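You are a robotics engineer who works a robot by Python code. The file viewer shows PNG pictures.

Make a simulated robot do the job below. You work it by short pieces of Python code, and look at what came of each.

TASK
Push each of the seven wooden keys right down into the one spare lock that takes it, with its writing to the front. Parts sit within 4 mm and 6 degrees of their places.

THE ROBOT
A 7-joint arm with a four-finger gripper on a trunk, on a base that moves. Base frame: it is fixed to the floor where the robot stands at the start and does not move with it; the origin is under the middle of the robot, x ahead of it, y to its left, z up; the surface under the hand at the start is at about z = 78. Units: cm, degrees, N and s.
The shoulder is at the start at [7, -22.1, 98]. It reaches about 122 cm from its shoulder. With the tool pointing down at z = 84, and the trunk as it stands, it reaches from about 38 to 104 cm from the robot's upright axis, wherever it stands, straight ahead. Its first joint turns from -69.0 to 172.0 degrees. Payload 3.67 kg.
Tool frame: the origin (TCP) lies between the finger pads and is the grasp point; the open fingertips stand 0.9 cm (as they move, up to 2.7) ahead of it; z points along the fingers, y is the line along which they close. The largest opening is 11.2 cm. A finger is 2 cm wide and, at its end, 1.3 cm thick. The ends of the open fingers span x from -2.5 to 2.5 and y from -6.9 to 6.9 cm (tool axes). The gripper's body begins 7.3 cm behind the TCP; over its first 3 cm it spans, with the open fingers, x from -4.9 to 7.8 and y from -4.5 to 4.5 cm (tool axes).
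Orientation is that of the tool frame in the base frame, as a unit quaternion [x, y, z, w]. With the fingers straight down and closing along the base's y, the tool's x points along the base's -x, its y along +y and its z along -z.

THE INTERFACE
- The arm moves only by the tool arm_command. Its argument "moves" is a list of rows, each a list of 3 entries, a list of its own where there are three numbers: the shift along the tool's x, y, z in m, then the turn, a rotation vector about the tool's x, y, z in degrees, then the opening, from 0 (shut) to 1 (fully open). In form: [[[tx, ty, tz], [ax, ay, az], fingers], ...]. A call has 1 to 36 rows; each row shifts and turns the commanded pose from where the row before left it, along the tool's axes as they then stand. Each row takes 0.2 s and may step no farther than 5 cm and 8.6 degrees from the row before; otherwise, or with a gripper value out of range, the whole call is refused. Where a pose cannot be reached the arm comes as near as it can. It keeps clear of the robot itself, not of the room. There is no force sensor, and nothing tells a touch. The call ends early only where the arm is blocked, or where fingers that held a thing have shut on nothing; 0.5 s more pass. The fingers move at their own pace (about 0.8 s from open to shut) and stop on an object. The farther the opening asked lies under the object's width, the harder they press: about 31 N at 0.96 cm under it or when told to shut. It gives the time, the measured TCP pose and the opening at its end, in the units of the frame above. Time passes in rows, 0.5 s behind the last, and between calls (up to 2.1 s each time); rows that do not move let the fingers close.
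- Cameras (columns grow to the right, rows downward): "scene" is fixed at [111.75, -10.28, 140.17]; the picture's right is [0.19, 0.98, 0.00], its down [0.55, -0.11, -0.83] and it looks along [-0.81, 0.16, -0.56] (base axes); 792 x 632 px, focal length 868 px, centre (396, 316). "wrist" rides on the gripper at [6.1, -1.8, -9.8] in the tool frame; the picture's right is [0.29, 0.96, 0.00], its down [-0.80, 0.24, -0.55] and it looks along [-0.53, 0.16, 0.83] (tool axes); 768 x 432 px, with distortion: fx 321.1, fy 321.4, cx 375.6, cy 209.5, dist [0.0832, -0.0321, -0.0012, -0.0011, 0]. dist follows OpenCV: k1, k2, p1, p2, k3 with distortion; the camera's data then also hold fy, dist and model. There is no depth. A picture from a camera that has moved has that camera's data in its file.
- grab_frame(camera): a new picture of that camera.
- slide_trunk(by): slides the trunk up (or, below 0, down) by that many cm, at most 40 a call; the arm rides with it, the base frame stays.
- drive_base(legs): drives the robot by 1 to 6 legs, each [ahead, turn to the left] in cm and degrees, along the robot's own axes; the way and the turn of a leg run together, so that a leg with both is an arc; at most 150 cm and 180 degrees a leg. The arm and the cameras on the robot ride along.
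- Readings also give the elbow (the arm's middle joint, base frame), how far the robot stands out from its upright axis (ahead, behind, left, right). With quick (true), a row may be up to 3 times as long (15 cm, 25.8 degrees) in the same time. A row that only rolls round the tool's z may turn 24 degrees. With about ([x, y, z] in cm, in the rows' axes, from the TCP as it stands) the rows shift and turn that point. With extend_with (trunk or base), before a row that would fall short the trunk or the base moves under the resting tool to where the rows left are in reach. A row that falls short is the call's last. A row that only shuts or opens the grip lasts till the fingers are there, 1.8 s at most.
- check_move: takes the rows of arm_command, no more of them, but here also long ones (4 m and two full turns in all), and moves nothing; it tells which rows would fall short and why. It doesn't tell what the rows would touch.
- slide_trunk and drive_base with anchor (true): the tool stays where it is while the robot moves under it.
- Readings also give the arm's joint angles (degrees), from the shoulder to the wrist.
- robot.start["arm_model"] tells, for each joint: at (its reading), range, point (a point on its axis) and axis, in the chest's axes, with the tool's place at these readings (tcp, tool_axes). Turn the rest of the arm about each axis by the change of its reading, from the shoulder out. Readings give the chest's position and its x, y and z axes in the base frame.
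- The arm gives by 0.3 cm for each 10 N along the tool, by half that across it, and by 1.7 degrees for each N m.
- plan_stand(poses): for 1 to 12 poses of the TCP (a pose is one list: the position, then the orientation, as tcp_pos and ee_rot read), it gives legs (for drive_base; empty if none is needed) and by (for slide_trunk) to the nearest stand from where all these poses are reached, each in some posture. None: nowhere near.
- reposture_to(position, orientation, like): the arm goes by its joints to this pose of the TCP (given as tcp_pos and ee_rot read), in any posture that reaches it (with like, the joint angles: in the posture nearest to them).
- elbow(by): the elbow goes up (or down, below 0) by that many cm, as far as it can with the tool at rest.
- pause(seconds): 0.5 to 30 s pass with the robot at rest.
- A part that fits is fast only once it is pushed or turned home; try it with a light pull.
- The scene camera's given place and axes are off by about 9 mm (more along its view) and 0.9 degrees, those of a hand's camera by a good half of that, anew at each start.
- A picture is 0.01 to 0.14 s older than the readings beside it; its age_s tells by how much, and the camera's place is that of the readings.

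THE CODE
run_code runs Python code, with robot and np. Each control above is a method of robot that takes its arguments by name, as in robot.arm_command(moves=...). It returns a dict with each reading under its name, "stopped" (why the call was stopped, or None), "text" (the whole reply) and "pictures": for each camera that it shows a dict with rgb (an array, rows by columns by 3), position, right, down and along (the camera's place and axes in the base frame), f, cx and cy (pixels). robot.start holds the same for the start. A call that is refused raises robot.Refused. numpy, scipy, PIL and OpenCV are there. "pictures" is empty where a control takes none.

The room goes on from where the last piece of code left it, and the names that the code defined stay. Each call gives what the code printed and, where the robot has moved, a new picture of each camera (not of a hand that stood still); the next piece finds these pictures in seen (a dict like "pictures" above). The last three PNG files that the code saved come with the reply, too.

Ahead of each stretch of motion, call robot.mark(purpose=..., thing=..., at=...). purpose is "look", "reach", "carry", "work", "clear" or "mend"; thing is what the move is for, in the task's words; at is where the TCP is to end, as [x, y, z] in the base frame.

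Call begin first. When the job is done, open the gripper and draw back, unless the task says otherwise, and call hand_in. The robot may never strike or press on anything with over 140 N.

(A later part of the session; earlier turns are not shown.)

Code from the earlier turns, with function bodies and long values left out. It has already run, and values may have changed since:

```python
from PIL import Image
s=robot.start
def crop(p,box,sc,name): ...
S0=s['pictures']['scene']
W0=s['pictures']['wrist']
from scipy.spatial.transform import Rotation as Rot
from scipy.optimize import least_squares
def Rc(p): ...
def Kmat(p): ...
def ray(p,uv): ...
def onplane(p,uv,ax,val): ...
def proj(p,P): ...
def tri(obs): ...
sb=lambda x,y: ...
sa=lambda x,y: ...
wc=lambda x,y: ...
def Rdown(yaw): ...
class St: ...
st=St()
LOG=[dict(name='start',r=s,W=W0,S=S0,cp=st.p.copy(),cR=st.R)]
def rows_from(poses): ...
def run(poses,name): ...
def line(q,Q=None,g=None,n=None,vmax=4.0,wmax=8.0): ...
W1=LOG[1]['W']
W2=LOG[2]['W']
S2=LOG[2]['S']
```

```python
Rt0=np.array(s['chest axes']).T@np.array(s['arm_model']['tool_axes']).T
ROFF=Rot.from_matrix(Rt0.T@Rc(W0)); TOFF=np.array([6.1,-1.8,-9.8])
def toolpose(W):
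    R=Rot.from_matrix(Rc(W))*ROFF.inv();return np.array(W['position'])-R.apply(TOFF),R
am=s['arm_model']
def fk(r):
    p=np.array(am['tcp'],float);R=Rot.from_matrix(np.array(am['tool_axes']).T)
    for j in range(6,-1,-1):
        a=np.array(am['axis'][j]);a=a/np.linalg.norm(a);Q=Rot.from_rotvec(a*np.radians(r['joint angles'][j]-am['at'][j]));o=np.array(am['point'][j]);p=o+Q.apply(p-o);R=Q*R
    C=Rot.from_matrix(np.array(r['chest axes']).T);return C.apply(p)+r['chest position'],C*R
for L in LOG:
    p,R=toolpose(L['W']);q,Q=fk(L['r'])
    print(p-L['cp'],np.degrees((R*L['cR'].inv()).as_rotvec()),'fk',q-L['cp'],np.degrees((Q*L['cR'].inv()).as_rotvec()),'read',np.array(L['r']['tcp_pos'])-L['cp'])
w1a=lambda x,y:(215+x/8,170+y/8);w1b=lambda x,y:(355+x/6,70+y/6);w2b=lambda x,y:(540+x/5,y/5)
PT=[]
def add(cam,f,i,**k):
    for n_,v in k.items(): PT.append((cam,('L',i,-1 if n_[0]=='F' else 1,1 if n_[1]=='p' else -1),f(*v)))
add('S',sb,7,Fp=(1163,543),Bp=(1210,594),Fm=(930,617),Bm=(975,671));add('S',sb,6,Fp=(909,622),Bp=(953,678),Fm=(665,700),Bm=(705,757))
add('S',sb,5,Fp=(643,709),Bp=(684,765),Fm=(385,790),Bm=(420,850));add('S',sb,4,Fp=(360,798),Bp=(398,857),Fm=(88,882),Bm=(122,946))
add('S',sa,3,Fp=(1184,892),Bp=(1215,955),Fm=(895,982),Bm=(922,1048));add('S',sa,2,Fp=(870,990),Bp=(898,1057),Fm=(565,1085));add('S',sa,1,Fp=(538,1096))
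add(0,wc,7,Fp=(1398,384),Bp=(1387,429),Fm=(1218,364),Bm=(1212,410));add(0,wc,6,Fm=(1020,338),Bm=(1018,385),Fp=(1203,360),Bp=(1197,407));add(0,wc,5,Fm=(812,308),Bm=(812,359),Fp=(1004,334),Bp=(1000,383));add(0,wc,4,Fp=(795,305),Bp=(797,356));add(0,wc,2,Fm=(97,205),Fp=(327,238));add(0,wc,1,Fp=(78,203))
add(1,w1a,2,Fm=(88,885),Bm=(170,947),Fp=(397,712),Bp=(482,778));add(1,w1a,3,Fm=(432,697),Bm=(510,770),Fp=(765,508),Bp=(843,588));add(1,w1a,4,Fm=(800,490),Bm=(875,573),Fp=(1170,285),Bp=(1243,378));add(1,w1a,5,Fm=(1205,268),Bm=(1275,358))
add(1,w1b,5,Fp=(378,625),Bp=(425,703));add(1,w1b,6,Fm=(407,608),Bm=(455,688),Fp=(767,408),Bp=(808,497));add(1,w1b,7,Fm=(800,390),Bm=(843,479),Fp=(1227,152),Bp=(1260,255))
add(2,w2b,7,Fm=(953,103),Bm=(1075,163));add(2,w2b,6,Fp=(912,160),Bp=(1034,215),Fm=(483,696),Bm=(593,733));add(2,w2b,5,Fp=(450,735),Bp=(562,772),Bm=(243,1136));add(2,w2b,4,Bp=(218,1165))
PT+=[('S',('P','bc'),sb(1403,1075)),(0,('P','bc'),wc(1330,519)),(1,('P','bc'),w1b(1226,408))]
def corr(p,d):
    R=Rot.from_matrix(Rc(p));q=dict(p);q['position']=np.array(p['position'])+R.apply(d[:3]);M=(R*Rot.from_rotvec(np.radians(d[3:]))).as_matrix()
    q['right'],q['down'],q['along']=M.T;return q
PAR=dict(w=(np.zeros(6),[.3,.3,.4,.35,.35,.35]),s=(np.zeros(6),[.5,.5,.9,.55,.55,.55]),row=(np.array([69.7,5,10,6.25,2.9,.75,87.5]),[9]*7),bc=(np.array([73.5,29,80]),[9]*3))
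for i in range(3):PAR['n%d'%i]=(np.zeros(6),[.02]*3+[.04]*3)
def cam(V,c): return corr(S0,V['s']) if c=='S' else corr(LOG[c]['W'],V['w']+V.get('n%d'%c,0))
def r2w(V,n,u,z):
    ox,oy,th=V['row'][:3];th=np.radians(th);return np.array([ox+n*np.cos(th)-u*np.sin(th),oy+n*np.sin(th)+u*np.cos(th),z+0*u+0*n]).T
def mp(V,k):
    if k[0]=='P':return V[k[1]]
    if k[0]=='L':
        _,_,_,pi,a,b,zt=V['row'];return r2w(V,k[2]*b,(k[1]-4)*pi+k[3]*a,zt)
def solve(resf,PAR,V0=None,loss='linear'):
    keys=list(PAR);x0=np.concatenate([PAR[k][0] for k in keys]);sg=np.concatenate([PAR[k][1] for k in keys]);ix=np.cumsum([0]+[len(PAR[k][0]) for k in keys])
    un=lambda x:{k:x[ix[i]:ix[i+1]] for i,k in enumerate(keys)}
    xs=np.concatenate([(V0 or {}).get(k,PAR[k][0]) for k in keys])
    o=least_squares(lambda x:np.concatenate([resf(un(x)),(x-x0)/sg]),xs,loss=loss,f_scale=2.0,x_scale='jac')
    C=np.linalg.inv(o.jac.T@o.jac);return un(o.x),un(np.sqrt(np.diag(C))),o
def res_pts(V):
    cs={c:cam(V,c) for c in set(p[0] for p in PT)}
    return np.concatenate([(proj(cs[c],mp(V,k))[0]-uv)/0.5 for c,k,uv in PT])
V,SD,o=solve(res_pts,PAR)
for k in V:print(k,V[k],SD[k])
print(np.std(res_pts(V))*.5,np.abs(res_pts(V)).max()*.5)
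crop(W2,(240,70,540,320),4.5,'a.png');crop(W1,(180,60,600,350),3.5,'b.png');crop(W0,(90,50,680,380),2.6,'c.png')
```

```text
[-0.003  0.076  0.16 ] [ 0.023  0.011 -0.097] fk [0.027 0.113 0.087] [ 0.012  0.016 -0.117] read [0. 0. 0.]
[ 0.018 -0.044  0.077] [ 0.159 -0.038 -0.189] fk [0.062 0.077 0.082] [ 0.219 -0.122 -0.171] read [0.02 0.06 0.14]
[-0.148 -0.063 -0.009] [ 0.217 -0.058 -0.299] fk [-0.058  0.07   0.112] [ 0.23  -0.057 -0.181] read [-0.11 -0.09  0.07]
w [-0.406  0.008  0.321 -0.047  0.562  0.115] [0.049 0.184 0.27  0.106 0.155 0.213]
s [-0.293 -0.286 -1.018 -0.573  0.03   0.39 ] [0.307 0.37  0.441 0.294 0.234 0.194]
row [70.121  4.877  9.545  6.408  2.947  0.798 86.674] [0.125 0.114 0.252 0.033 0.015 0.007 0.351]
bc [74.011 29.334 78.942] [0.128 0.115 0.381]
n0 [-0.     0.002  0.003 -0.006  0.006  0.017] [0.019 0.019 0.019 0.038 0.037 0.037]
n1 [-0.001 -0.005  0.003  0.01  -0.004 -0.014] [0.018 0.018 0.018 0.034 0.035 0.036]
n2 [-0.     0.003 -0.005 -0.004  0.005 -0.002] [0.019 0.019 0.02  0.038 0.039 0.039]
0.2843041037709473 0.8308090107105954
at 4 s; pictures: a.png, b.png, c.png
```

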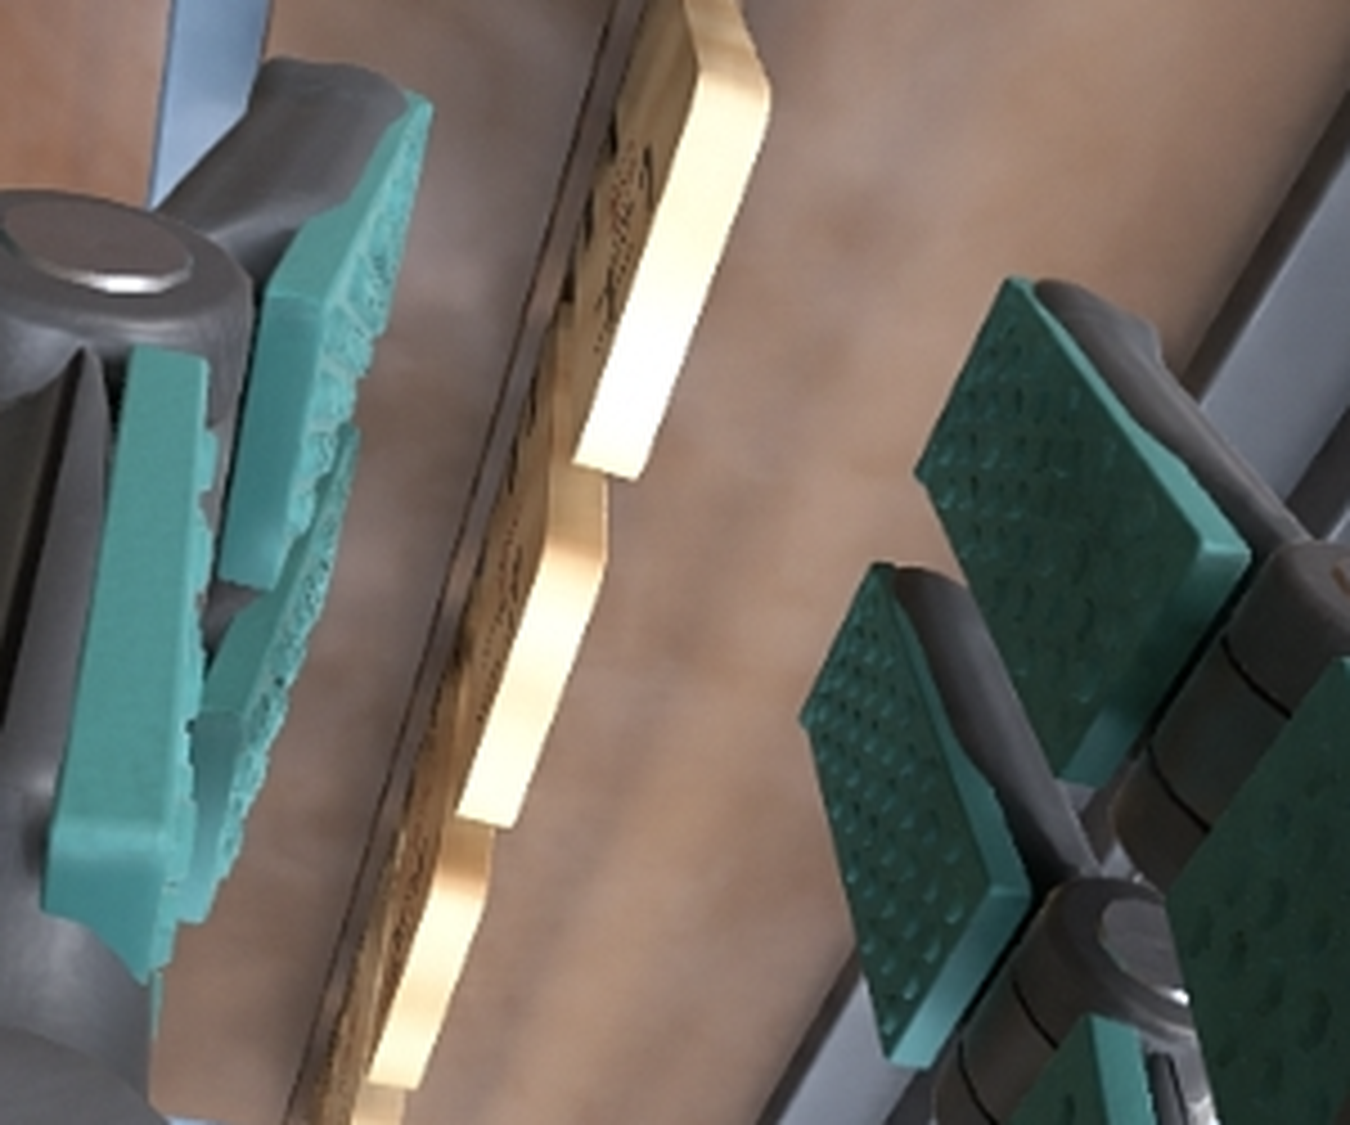

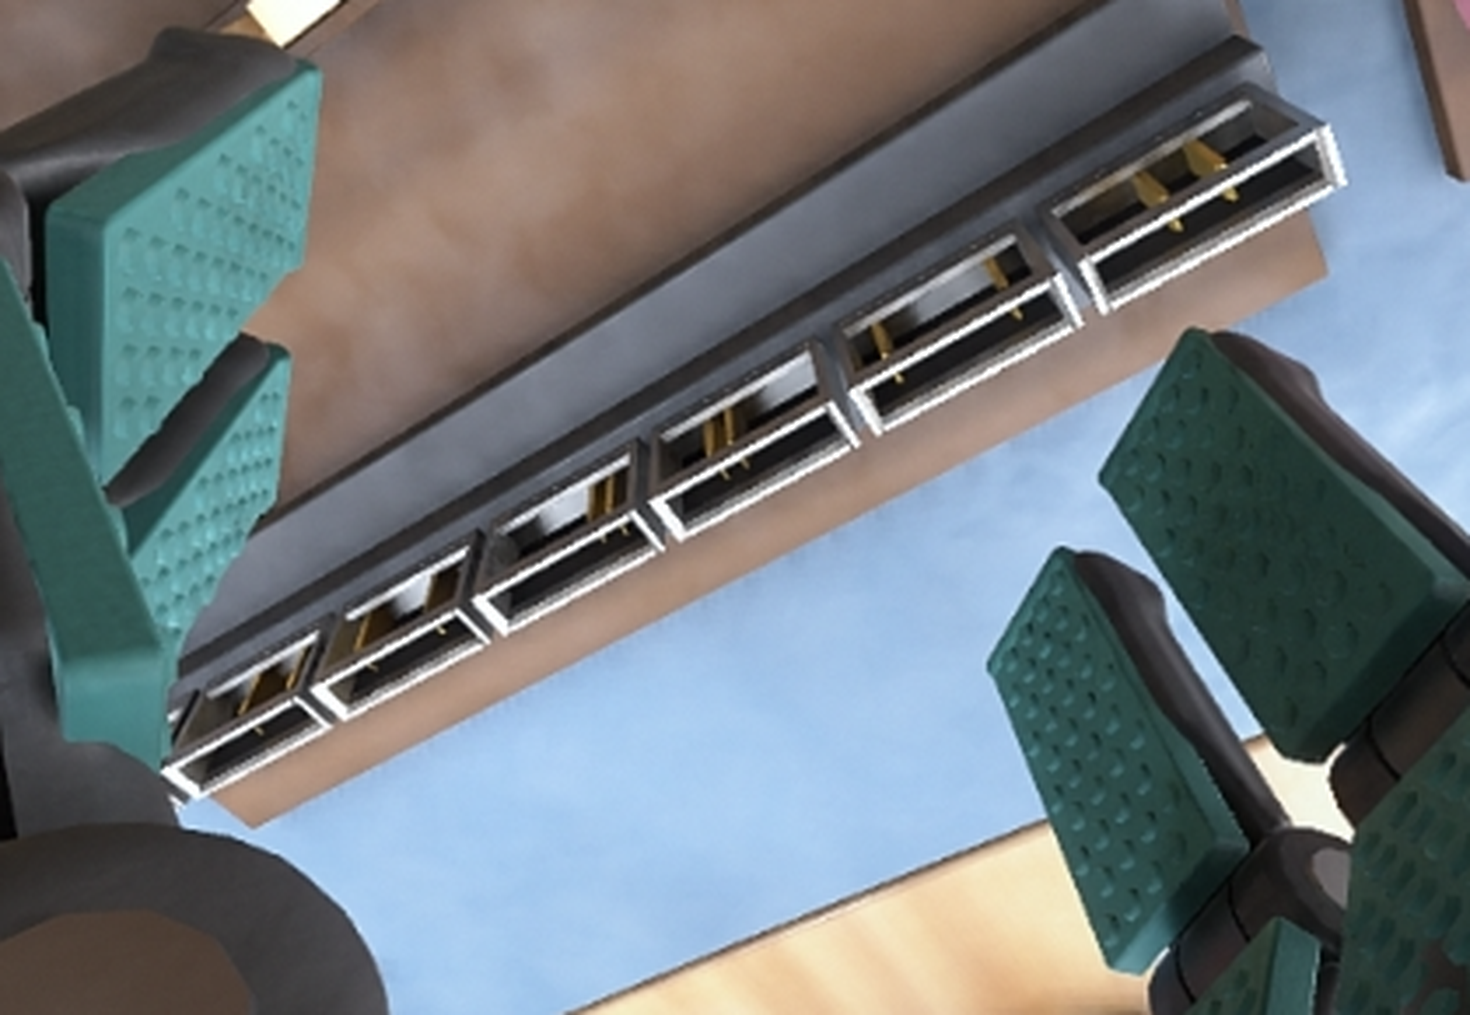

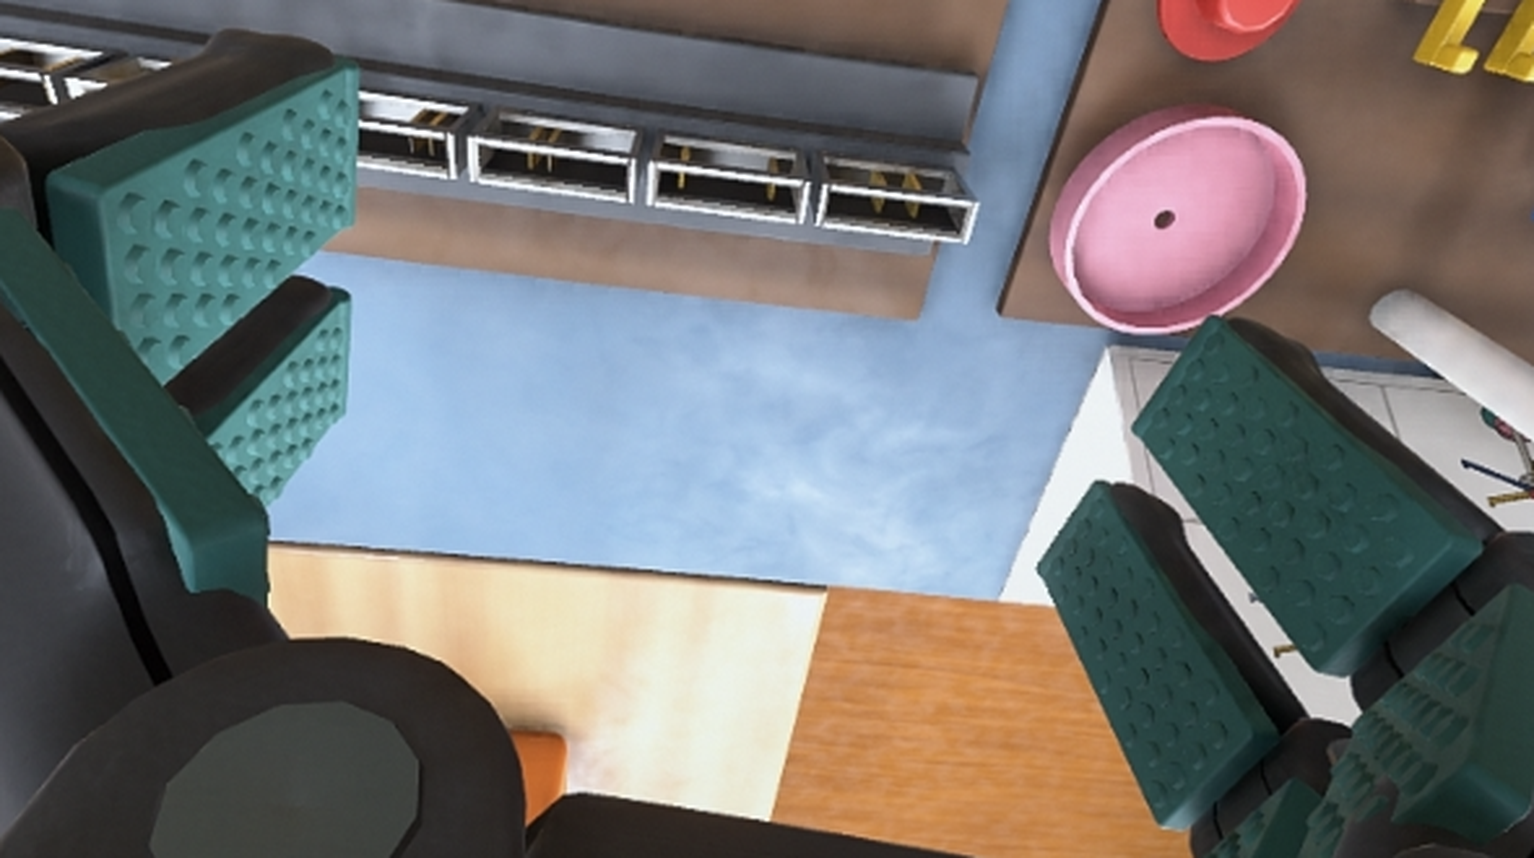

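```python
from scipy.ndimage import map_coordinates
PAD=[]
def addpad(c,f,pl,mi):
    for sg,l in((1,pl),(-1,mi)):
        for j,v in enumerate(l):
            if v:PAD.append((c,j,sg,f(*v)))
addpad(2,lambda x,y:(240+x/4.5,70+y/4.5),[(1008,277),(915,472),(873,564),(799,719)],[(433,103),(385,330),(359,428)])
addpad(1,lambda x,y:(180+x/3.5,60+y/3.5),[(1187,328),(1098,478),(1056,548),(986,665)],[(322,68),(303,263),(290,350),(277,497)])
addpad(0,lambda x,y:(90+x/2.6,50+y/2.6),[(1210,316),(1131,429),(1095,481),(1037,567)],[(359,64),(354,224),(351,293),(346,410)])
PAR['padx']=(np.array([1.5,.97]),[.05,.05]);PAR['padh']=(np.array([5.6,4.55,2.5]),[.1]*3);PAR['padz']=(np.array([.9,1.7,2.5]),[.08,1,1])
def res_pad(V):
    out=[]
    for c,j,sg,uv in PAD:
        a,b=V['padx'];x=[a+b,a-b,-a+b,-a-b][j];p,R=toolpose(LOG[c]['W'])
        out.append((proj(corr(LOG[c]['W'],V['w']),p+R.apply([x,sg*V['padh'][c],V['padz'][c]]))[0]-uv)/0.7)
    return np.concatenate(out)
V,SD,o=solve(lambda V:np.concatenate([res_pts(V),res_pad(V)]),PAR,V)
for k in V:print(k,V[k],SD[k])
print(np.std(res_pts(V))*.5,np.std(res_pad(V))*.7)
def w2r(V,P):
    ox,oy,th=V['row'][:3];th=np.radians(th);d=np.array(P)-[ox,oy,0];return np.array([d[0]*np.cos(th)+d[1]*np.sin(th),-d[0]*np.sin(th)+d[1]*np.cos(th),d[2]])
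w2a=lambda x,y:(320+x/5,y/5);sc_=lambda x,y:(420+x/5,260+y/5)
for a,b in [((436,715),(456,452)),((412,690),(378,435)),((175,748),(237,863)),((192,783),(308,884))]:
    X,e=tri([(cam(V,'S'),sc_(*a)),(cam(V,2),w2a(*b))]);print(X,w2r(V,X),e)
```

```text
w [-0.431  0.063  0.291 -0.012  0.412  0.287] [0.023 0.048 0.097 0.095 0.089 0.059]
s [-0.515 -0.306 -1.21  -0.545  0.146  0.546] [0.236 0.336 0.34  0.28  0.183 0.114]
row [70.12   4.753  9.324  6.424  2.953  0.799 86.661] [0.09  0.065 0.085 0.027 0.013 0.006 0.157]
bc [74.107 29.246 78.903] [0.11  0.069 0.197]
n0 [-0.005 -0.003  0.     0.006 -0.003  0.019] [0.019 0.019 0.019 0.036 0.037 0.037]
n1 [ 0.003 -0.003  0.002  0.005  0.004 -0.013] [0.018 0.017 0.018 0.034 0.034 0.036]
n2 [ 0.002  0.001 -0.005 -0.004  0.01  -0.007] [0.019 0.019 0.019 0.037 0.039 0.038]
padx [1.502 0.988] [0.011 0.008]
padh [5.671 4.617 2.545] [0.036 0.029 0.019]
padz [0.904 1.798 2.583] [0.077 0.082 0.084]
0.2853676548221485 0.2561519352181239
[53.617 11.206 88.552] [-15.239   9.041  88.552] [array([0.8, 0.2]), array([-1.3,  1.1])]
[52.828 10.99  88.543] [-16.053   8.956  88.543] [array([0.9, 0.2]), array([-1.3,  1.2])]
[53.631  6.14  88.645] [-16.046   4.04   88.645] [array([0.4, 0.2]), array([-0.5,  0.4])]
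[54.533  6.226 88.552] [-15.143   3.979  88.552] [array([0.4, 0.2]), array([-0.5,  0.4])]
at 4 s; pictures: none, as the robot has not moved
```

```python
def meas_edge(img,uv,nrm,rad=2.0,thr=8):
    t=np.arange(-rad-1,rad+1.01,.25);tg=np.array([-nrm[1],nrm[0]])
    pr=0
    for o_ in(-1,-.5,0,.5,1):
        P=uv+np.outer(t,nrm)+o_*tg-0.5
        pr=pr+np.stack([map_coordinates(img[...,c],[P[:,1],P[:,0]],order=1,mode='nearest') for c in range(3)],1)/5
    g=np.linalg.norm(pr[4:]-pr[:-4],axis=1);tt=t[2:-2];k=np.argmax(g[2:-2])+2
    if g[k]<thr or k<=2 or k>=len(g)-3:return None
    lo=k;hi=k
    while lo>0 and g[lo-1]>.5*g[k] and k-lo<5:lo-=1
    while hi<len(g)-1 and g[hi+1]>.5*g[k] and hi-k<5:hi+=1
    w=g[lo:hi+1]-.5*g[k];return uv+nrm*(w@tt[lo:hi+1])/w.sum()
def getimg(c):
    if c=='S':return S0['rgb']
    if isinstance(c,str):return LOG[int(c[1:])]['S']['rgb']
    return LOG[c]['W']['rgb']
def cam(V,c): return corr(S0,V['s']) if isinstance(c,str) else corr(LOG[c]['W'],V['w']+V.get('n%d'%c,0))
def measure(V,c,fn,N=10,rad=2.0,thr=8):
    ts=np.linspace(0,1,N);A,B=fn(V);cm=cam(V,c);img=getimg(c).astype(float)
    P=proj(cm,A+np.outer(ts,B-A));P2=proj(cm,A+np.outer(ts+1e-3,B-A));T=P2-P;T/=np.linalg.norm(T,axis=1)[:,None];Nn=np.stack([-T[:,1],T[:,0]],1)
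    out=[(t,m,n_) for t,p_,n_ in zip(ts,P,Nn) if 3<p_[0]<img.shape[1]-3 and 3<p_[1]<img.shape[0]-3 for m in[meas_edge(img,p_,n_,rad,thr)] if m is not None]
    if not out:return None
    return (c,fn,np.array([o[0] for o in out]),np.array([o[1] for o in out]),np.array([o[2] for o in out]))
def res_edges(V,E,sig=0.5,split=False):
    cs={c:cam(V,c) for c in set(e[0] for e in E)};out=[]
    for c,fn,ts,M,Nn in E:
        A,B=fn(V);out.append(((proj(cs[c],A+np.outer(ts,B-A))-M)*Nn).sum(1)/sig)
    return out if split else np.concatenate(out)
PAR['kd']=(np.array([2.6,.43,88.7]),[.3,.1,1])
for i in range(1,8):PAR['k%d'%i]=(np.array([0,0,0.,0]),[.04,.3,1.5,.4]) # dn at foot, du, lean (deg), yaw
PAR['kn']=(np.array([-15.6]),[1])
def keypt(V,i,sn,uu,dz):  # sn=+-1 face, uu in half widths, dz below top
    kw,kt,zk=V['kd'];dn,du,ln,yw=V['k%d'%i];z=zk-dz
    return r2w(V,V['kn'][0]+dn+sn*kt+np.radians(ln)*(z-79.8)-np.radians(yw)*uu*kw,(i-4)*V['row'][3]+du+uu*kw,z)
def kedge(i,a,b): return lambda V:(keypt(V,i,*a),keypt(V,i,*b))
KE=[]
for i in range(1,8):
    KE+=[('S',kedge(i,(-1,-.75,0),(-1,.75,0))),('S',kedge(i,(1,1,.8),(1,1,7.8))),('S',kedge(i,(-1,-1,.8),(-1,-1,7.8)))]
for i in(3,4,5):KE+=[(2,kedge(i,(-1,-.75,0),(-1,.75,0))),(2,kedge(i,(1,-.75,0),(1,.75,0)))]
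KE+=[(2,kedge(6,(-1,-.75,0),(-1,-.1,0))),(2,kedge(6,(1,-.75,0),(1,-.1,0))),(2,kedge(5,(1,1,.8),(1,1,7))),(2,kedge(5,(-1,1,.8),(-1,1,7))),(1,kedge(5,(-1,-.75,0),(-1,.75,0))),(1,kedge(5,(1,-.75,0),(1,.75,0))),(1,kedge(1,(-1,-.75,0),(-1,.75,0))),(1,kedge(1,(1,-.75,0),(1,.75,0)))]
for it in range(3):
    E=[e for e in(measure(V,c,fn,rad=3.5 if it==0 else 2) for c,fn in KE) if e]
    V,SD,o=solve(lambda V:np.concatenate([res_pts(V),res_pad(V),res_edges(V,E)]),PAR,V,'soft_l1')
for k in V:print(k,V[k],SD[k])
print(np.std(res_pts(V))*.5,np.std(res_pad(V))*.7,[round(float(np.mean(x)*.5),2) for x in res_edges(V,E,split=True)])
from PIL import ImageDraw
def overlay(c,segs,box,sc,name,V_=None,E=None):
    V_=V_ or V;im=Image.fromarray(getimg(c)).crop(box);im=im.resize((int(im.width*sc),int(im.height*sc)),Image.LANCZOS);d=ImageDraw.Draw(im);cm=cam(V_,c)
    for A,B in segs:
        P=(proj(cm,A+np.outer(np.linspace(0,1,8),B-A))-box[:2])*sc;d.line([tuple(p) for p in P],fill=(255,0,0),width=1)
    for e in E or []:
        if e[0]==c:
            for m in (e[3]-box[:2])*sc:d.ellipse([m[0]-1.5,m[1]-1.5,m[0]+1.5,m[1]+1.5],fill=(0,255,0))
    im.save(name)
overlay('S',[fn(V) for c,fn in KE if c=='S'],(160,355,640,580),3.2,'a.png',E=E)
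overlay(2,[fn(V) for c,fn in KE if c==2],(300,0,460,320),4,'b.png',E=E)
```

```text
Traceback (most recent call last):
  File "code10", line 43, in <genexpr>
    E=[e for e in(measure(V,c,fn,rad=3.5 if it==0 else 2) for c,fn in KE) if e]
                  ~~~~~~~^^^^^^^^^^^^^^^^^^^^^^^^^^^^^^^^
  File "code10", line 20, in measure
    ts=np.linspace(0,1,N);A,B=fn(V);cm=cam(V,c);img=getimg(c).astype(float)
                              ~~^^^
  File "code10", line 36, in <lambda>
    def kedge(i,a,b): return lambda V:(keypt(V,i,*a),keypt(V,i,*b))
                                       ~~~~~^^^^^^^^
  File "code10", line 34, in keypt
    kw,kt,zk=V['kd'];dn,du,ln,yw=V['k%d'%i];z=zk-dz
             ~^^^^^^
KeyError: 'kd'
at 4 s; pictures: none, as the robot has not moved
```

```python
def fill():
    for k in PAR:
        if k not in V:V[k]=PAR[k][0].copy()
fill()
for it in range(3):
    E=[e for e in(measure(V,c,fn,rad=3.5 if it==0 else 2) for c,fn in KE) if e]
    V,SD,o=solve(lambda V:np.concatenate([res_pts(V),res_pad(V),res_edges(V,E)]),PAR,V,'soft_l1')
for k in V:print(k,V[k],SD[k])
print(np.std(res_pts(V))*.5,np.std(res_pad(V))*.7,[round(float(np.mean(x)*.5),2) for x in res_edges(V,E,split=True)])
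from PIL import ImageDraw
def overlay(c,segs,box,sc,name,V_=None,E=None):
    V_=V_ or V;im=Image.fromarray(getimg(c)).crop(box);im=im.resize((int(im.width*sc),int(im.height*sc)),Image.LANCZOS);d=ImageDraw.Draw(im);cm=cam(V_,c)
    for A,B in segs:
        P=(proj(cm,A+np.outer(np.linspace(0,1,8),B-A))-box[:2])*sc;d.line([tuple(p) for p in P],fill=(255,0,0),width=1)
    for e in E or []:
        if e[0]==c:
            for m in (e[3]-box[:2])*sc:d.ellipse([m[0]-1.5,m[1]-1.5,m[0]+1.5,m[1]+1.5],fill=(0,255,0))
    im.save(name)
overlay('S',[fn(V) for c,fn in KE if c=='S'],(160,355,640,580),3.2,'a.png',E=E)
overlay(2,[fn(V) for c,fn in KE if c==2],(300,0,460,320),4,'b.png',E=E)
```

```text
w [-0.434  0.063  0.314  0.004  0.424  0.288] [0.023 0.048 0.098 0.095 0.088 0.06 ]
s [-0.62  -0.765 -1.078 -0.966  0.223  0.5  ] [0.139 0.306 0.323 0.247 0.099 0.086]
row [70.134  4.753  9.289  6.427  2.955  0.799 86.616] [0.091 0.066 0.083 0.028 0.014 0.007 0.161]
bc [74.157 29.293 78.811] [0.111 0.069 0.202]
n0 [-0.006 -0.001  0.002 -0.001 -0.008  0.031] [0.019 0.019 0.019 0.036 0.036 0.039]
n1 [ 0.002 -0.006 -0.001  0.01   0.005 -0.002] [0.017 0.018 0.017 0.034 0.034 0.035]
n2 [ 0.003  0.002 -0.003 -0.001  0.013 -0.032] [0.019 0.019 0.018 0.037 0.039 0.039]
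padx [1.499 0.986] [0.011 0.009]
padh [5.663 4.61  2.542] [0.037 0.03  0.019]
padz [0.908 1.801 2.586] [0.077 0.082 0.084]
kd [ 2.606  0.451 88.564] [0.013 0.004 0.163]
k1 [ 0.008 -0.048 -0.095 -0.027] [0.039 0.034 0.374 0.268]
k2 [ 0.    -0.01  -0.133  0.089] [0.039 0.029 0.377 0.359]
k3 [-0.004  0.011 -0.101  0.27 ] [0.039 0.028 0.356 0.274]
k4 [-0.007 -0.029 -0.104 -0.067] [0.038 0.026 0.338 0.238]
k5 [ 0.015 -0.027 -0.254 -0.124] [0.034 0.024 0.209 0.177]
k6 [-0.003 -0.018 -0.144 -0.062] [0.036 0.03  0.317 0.255]
k7 [-0.009 -0.018 -0.063  0.062] [0.036 0.038 0.332 0.284]
kn [-15.542] [0.082]
0.284090939000046 0.2579710882642285 [0.0, 0.22, -0.21, -0.02, -0.12, 0.15, -0.07, -0.31, 0.73, -0.03, 0.07, -0.07, 0.07, 0.05, -0.18, 0.06, 0.02, -0.02, 0.02, -0.02, 0.02, 0.0, 0.02, -0.01, 0.03, 0.02, 0.06, -0.12, 0.1, 0.07, -0.15, 0.23, -0.32, 0.03, -0.02]
at 4 s; pictures: a.png, b.png
```

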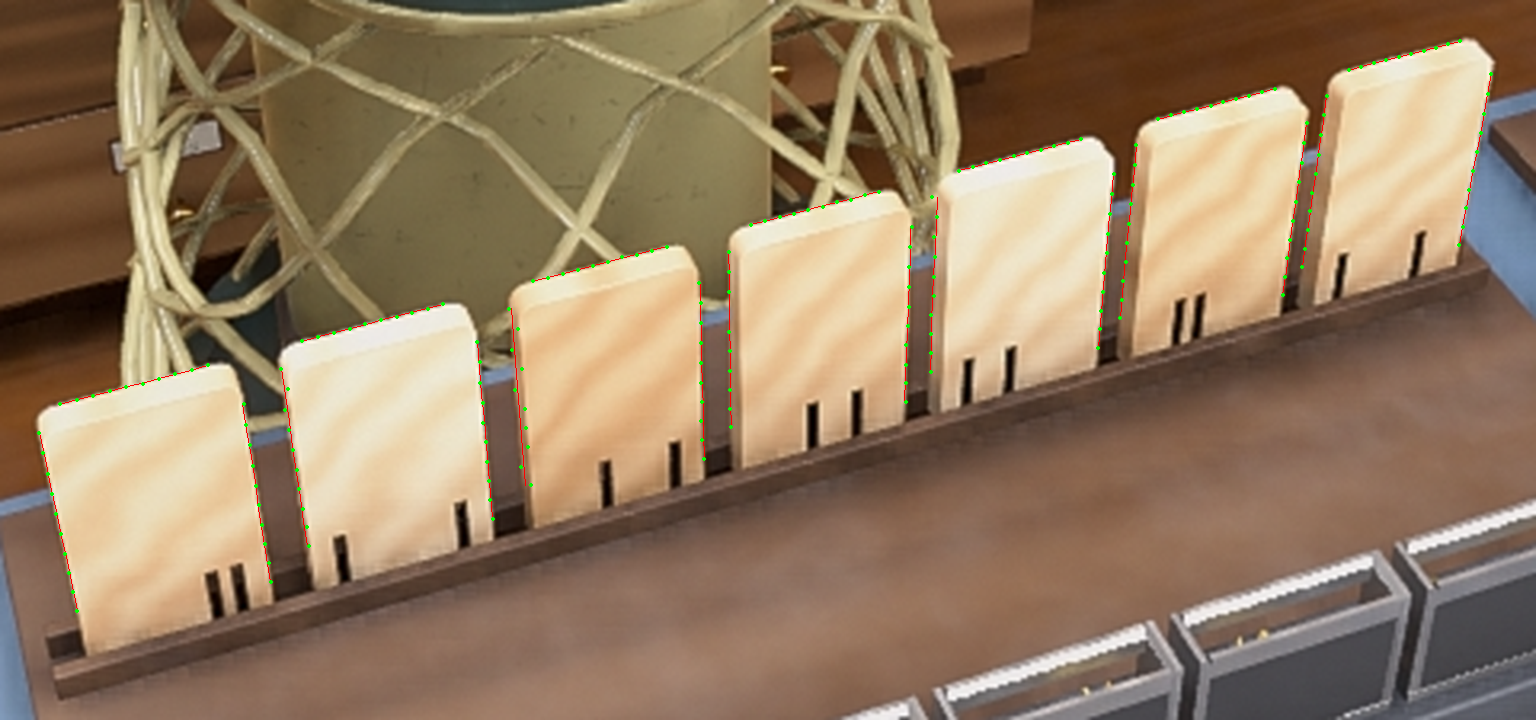

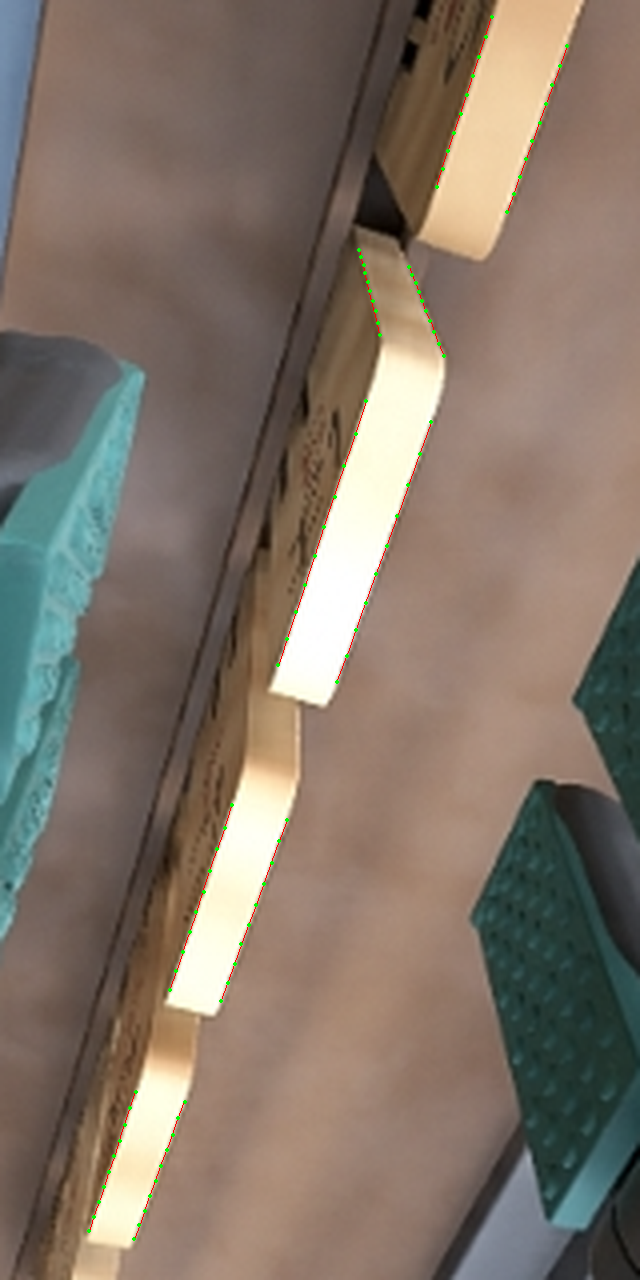

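```python
def rowplane(c,uv,ax,val,V_=None):
    V_=V_ or V;cm=cam(V_,c);o_=w2r(V_,cm['position']);d=w2r(V_,cm['position']+ray(cm,uv))-o_;return o_+d*(val-o_[ax])/d[ax]
def toolplane(c,uv,ax,val):
    cm=corr(LOG[c]['W'],V['w']);p,R=toolpose(LOG[c]['W']);o_=R.inv().apply(cm['position']-p);d=R.inv().apply(ray(cm,uv));return o_+d*(val-o_[ax])/d[ax]
print('pad top',toolplane(2,(240+1197/4.5,70+550/4.5),1,2.54))
for nm,uv in dict(botp=(605,128),botm=(275,583),winbotp=(630,157),winbotm=(327,582),wintopp=(826,186),wintopm=(461,651),top=(700,428)).items():print(nm,rowplane(2,w2b(*uv),0,-.8))
for nm,uv in dict(floorback=(620,282),floorback2=(440,525)).items():print(nm,rowplane(2,w2b(*uv),0,.5))
for nm,uv in dict(wardtop=(752,277),wardtop2=(520,575)).items():print(nm,rowplane(2,w2b(*uv),0,-.45))
print('slot top',rowplane('S',sb(131,468),0,-15.1),rowplane('S',sb(183,453),0,-15.1),'rack',rowplane('S',sb(181,510),0,-15.0))
print('rack foot',rowplane('S',sa(115,893),2,78.85),rowplane('S',sb(780,378),2,78.85))
crop(W2,(690,10,760,70),16,'a.png');crop(W2,(615,110,685,170),16,'b.png');crop(W1,(470,80,575,160),12,'c.png')
```

```text
pad top [ 2.535  2.54  -2.105]
botp [-0.8   15.746 82.378]
botm [-0.8    9.926 82.264]
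winbotp [-0.8   15.488 83.063]
winbotm [-0.8   10.224 83.145]
wintopp [-0.8   15.479 85.877]
wintopm [-0.8   10.221 85.878]
top [-0.8   13.106 86.603]
floorback [ 0.5   14.391 82.626]
floorback2 [ 0.5   11.259 82.66 ]
wardtop [-0.45  14.599 85.437]
wardtop2 [-0.45  11.165 85.465]
slot top [-15.1     4.635  81.845] [-15.1     6.006  81.859] rack [-15.      6.001  80.031]
rack foot [-14.808 -22.896  78.85 ] [-14.767  23.033  78.85 ]
at 4 s; pictures: a.png, b.png, c.png
```

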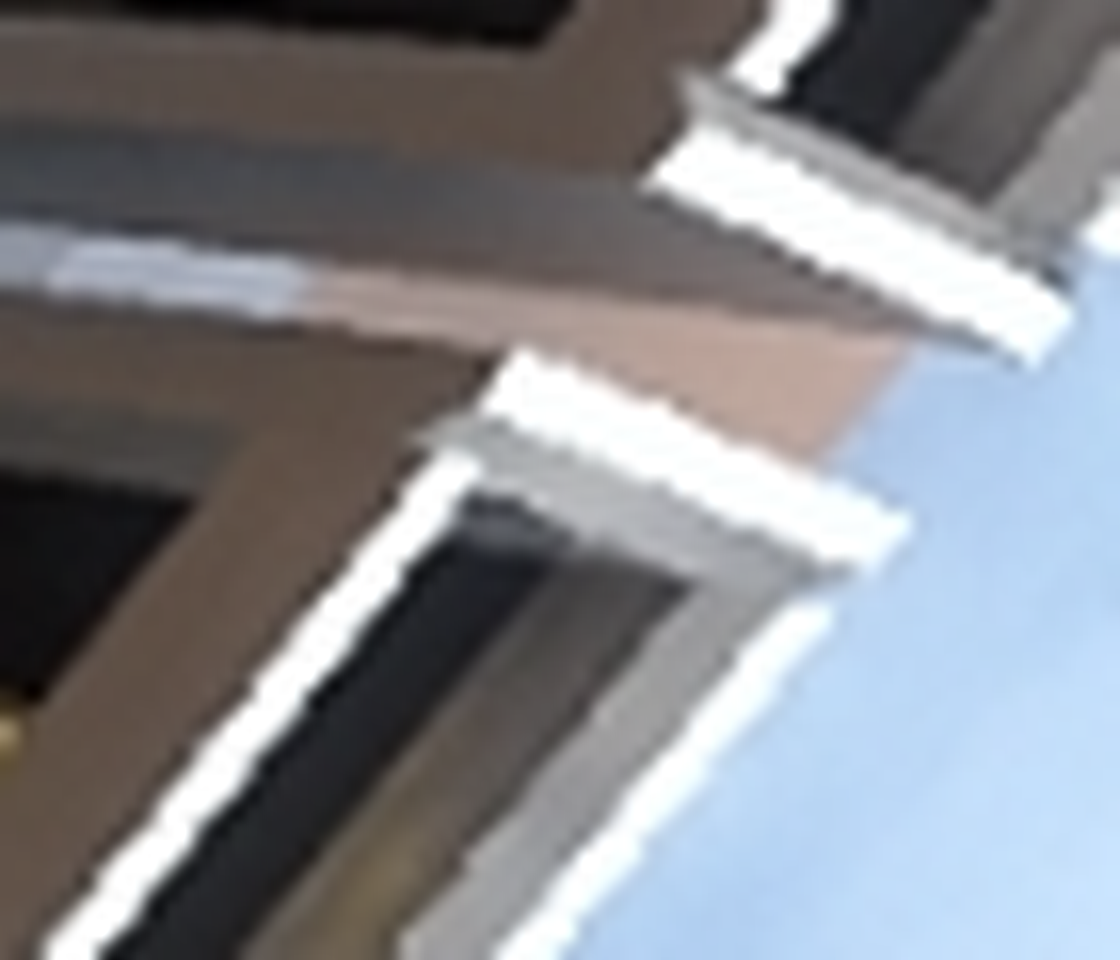

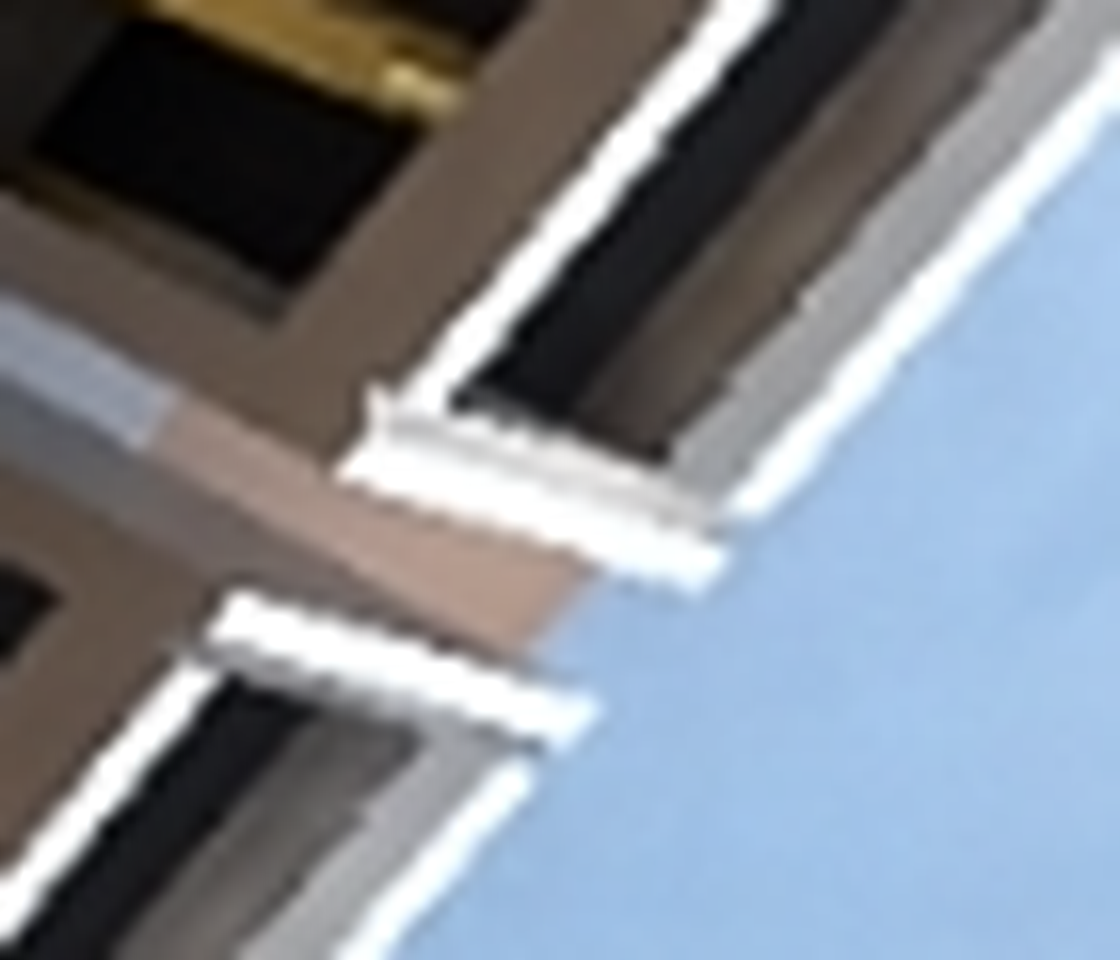

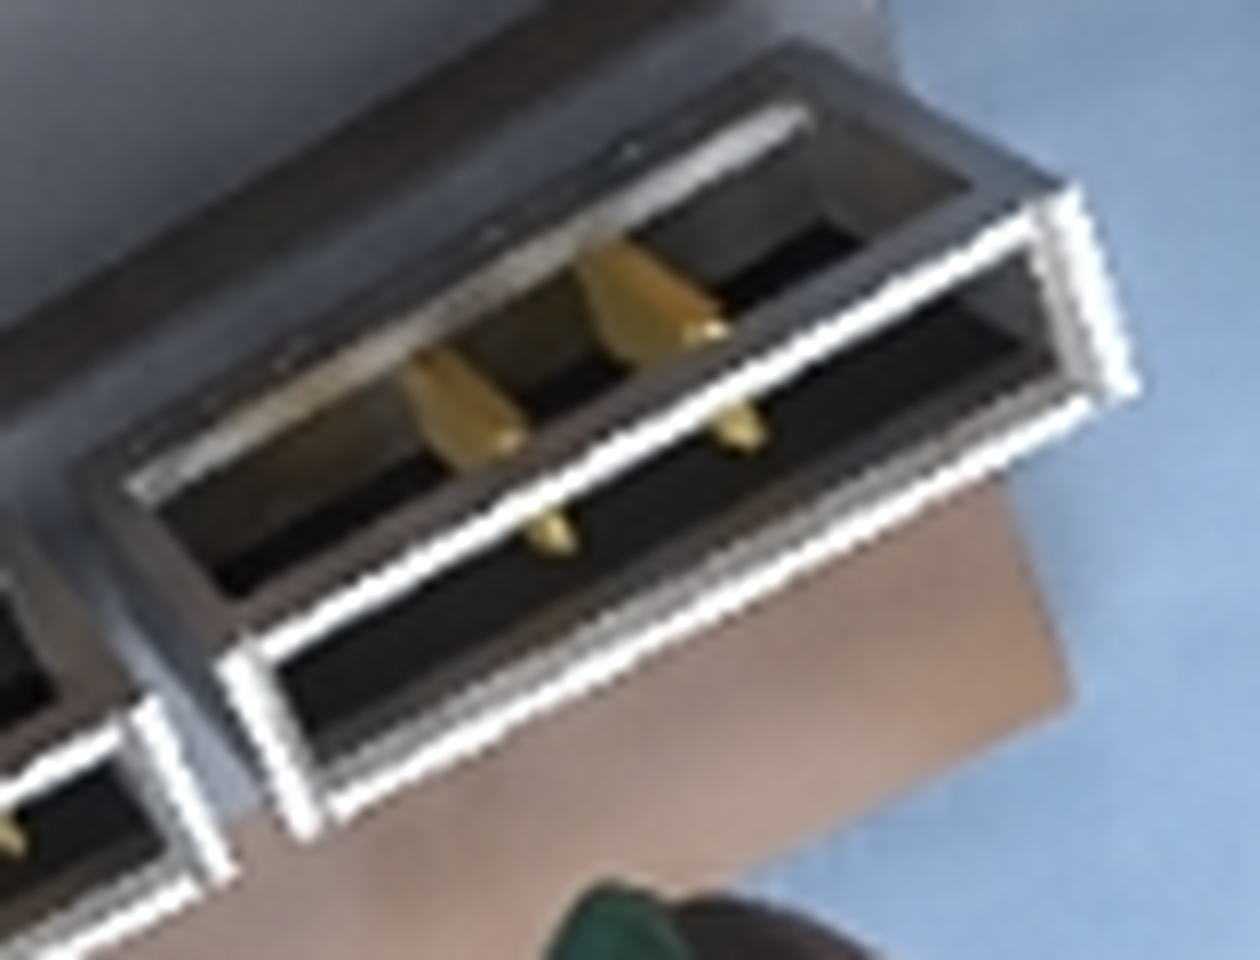

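```python
def anchor(p,R): st.p=np.array(p,float);st.R=R
def truepose(c,V_=None):
    V_=V_ or V;cm=cam(V_,c);w=V_['w']
    Rw=ROFF*Rot.from_rotvec(np.radians(w[3:]));tw=TOFF+ROFF.apply(w[:3])
    R=Rot.from_matrix(Rc(cm))*Rw.inv();return cm['position']-R.apply(tw),R
anchor(*truepose(2));print(st.p,w2r(V,st.p))
ZG=87.4
tgt=r2w(V,-15.55,V['row'][3]-0.02,ZG);RR=Rdown(V['row'][2]);print(tgt)
robot.mark(purpose='reach',thing='fifth wooden key',at=[float(x) for x in tgt])
r=run(line(tgt,RR,0.25,vmax=2.5)+[(tgt,RR,0.0)],'graspK5')
p,R=toolpose(LOG[-1]['W']);print(w2r(V,p),np.degrees((R*RR.inv()).as_rotvec()))
```

```text
[53.157  8.74  95.995] [-16.111   6.675  95.995]
[53.753  8.566 87.4  ]
3 graspK5 t 5.7 stopped None tcp [53.81, 8.6, 87.57] err [0.057 0.034 0.17 ] roterr [-0.013  0.161  0.118] open 0.92 J [132.2, 16.4, 61.4, 118.6, 122.9, 61.8, -16.2]
[-15.549   6.503  87.664] [-0.088  0.313 -0.083]
at 6 s; pictures: scene, wrist
```

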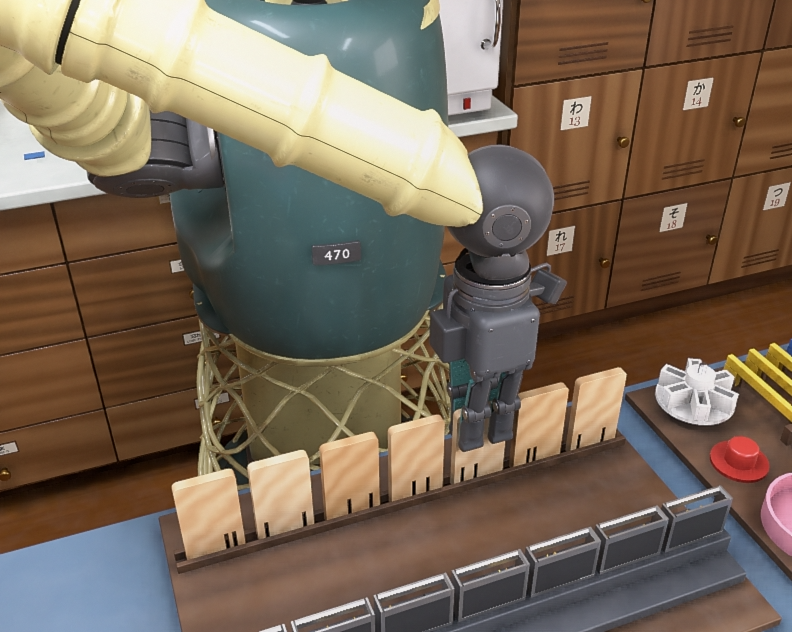

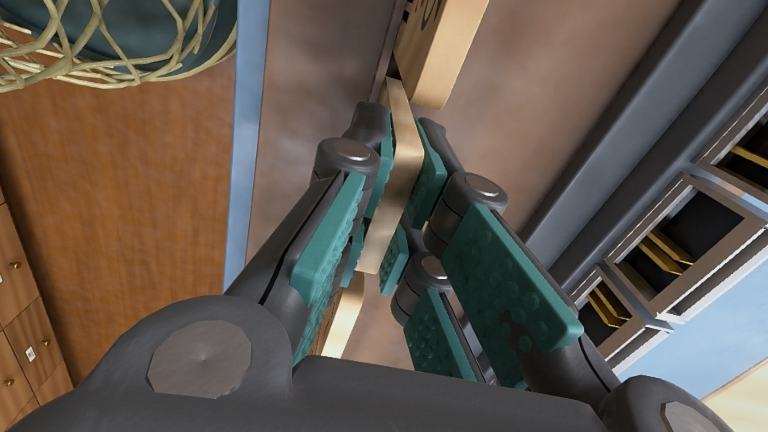

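```python
def lockbox(V,i):
    _,_,_,pi,a,b,zt=V['row'];u=(i-4)*pi
    c=[r2w(V,-b,u-a,zt),r2w(V,-b,u+a,zt),r2w(V,b,u+a,zt),r2w(V,b,u-a,zt)];d=np.array([0,0,-4.3])
    return [(c[k],c[(k+1)%4]) for k in range(4)]+[(c[0],c[0]+d),(c[1],c[1]+d),(c[0]+d,c[1]+d)]
def keysegs(V,i):return [kedge(i,(s_,-.8,0),(s_,.8,0))(V) for s_ in(-1,1)]+[kedge(i,(s_,u_,.6),(s_,u_,8.5))(V) for s_ in(-1,1) for u_ in(-1,1)]
overlay(3,sum([lockbox(V,i) for i in(4,5,6)],[]),(560,90,768,390),4,'a.png')
overlay(3,sum([keysegs(V,i) for i in(4,5,6)],[]),(300,0,500,360),3.6,'b.png')
overlay('S3',keysegs(V,5),(430,370,540,500),8,'c.png')
```

```text
at 6 s; pictures: a.png, b.png, c.png
```

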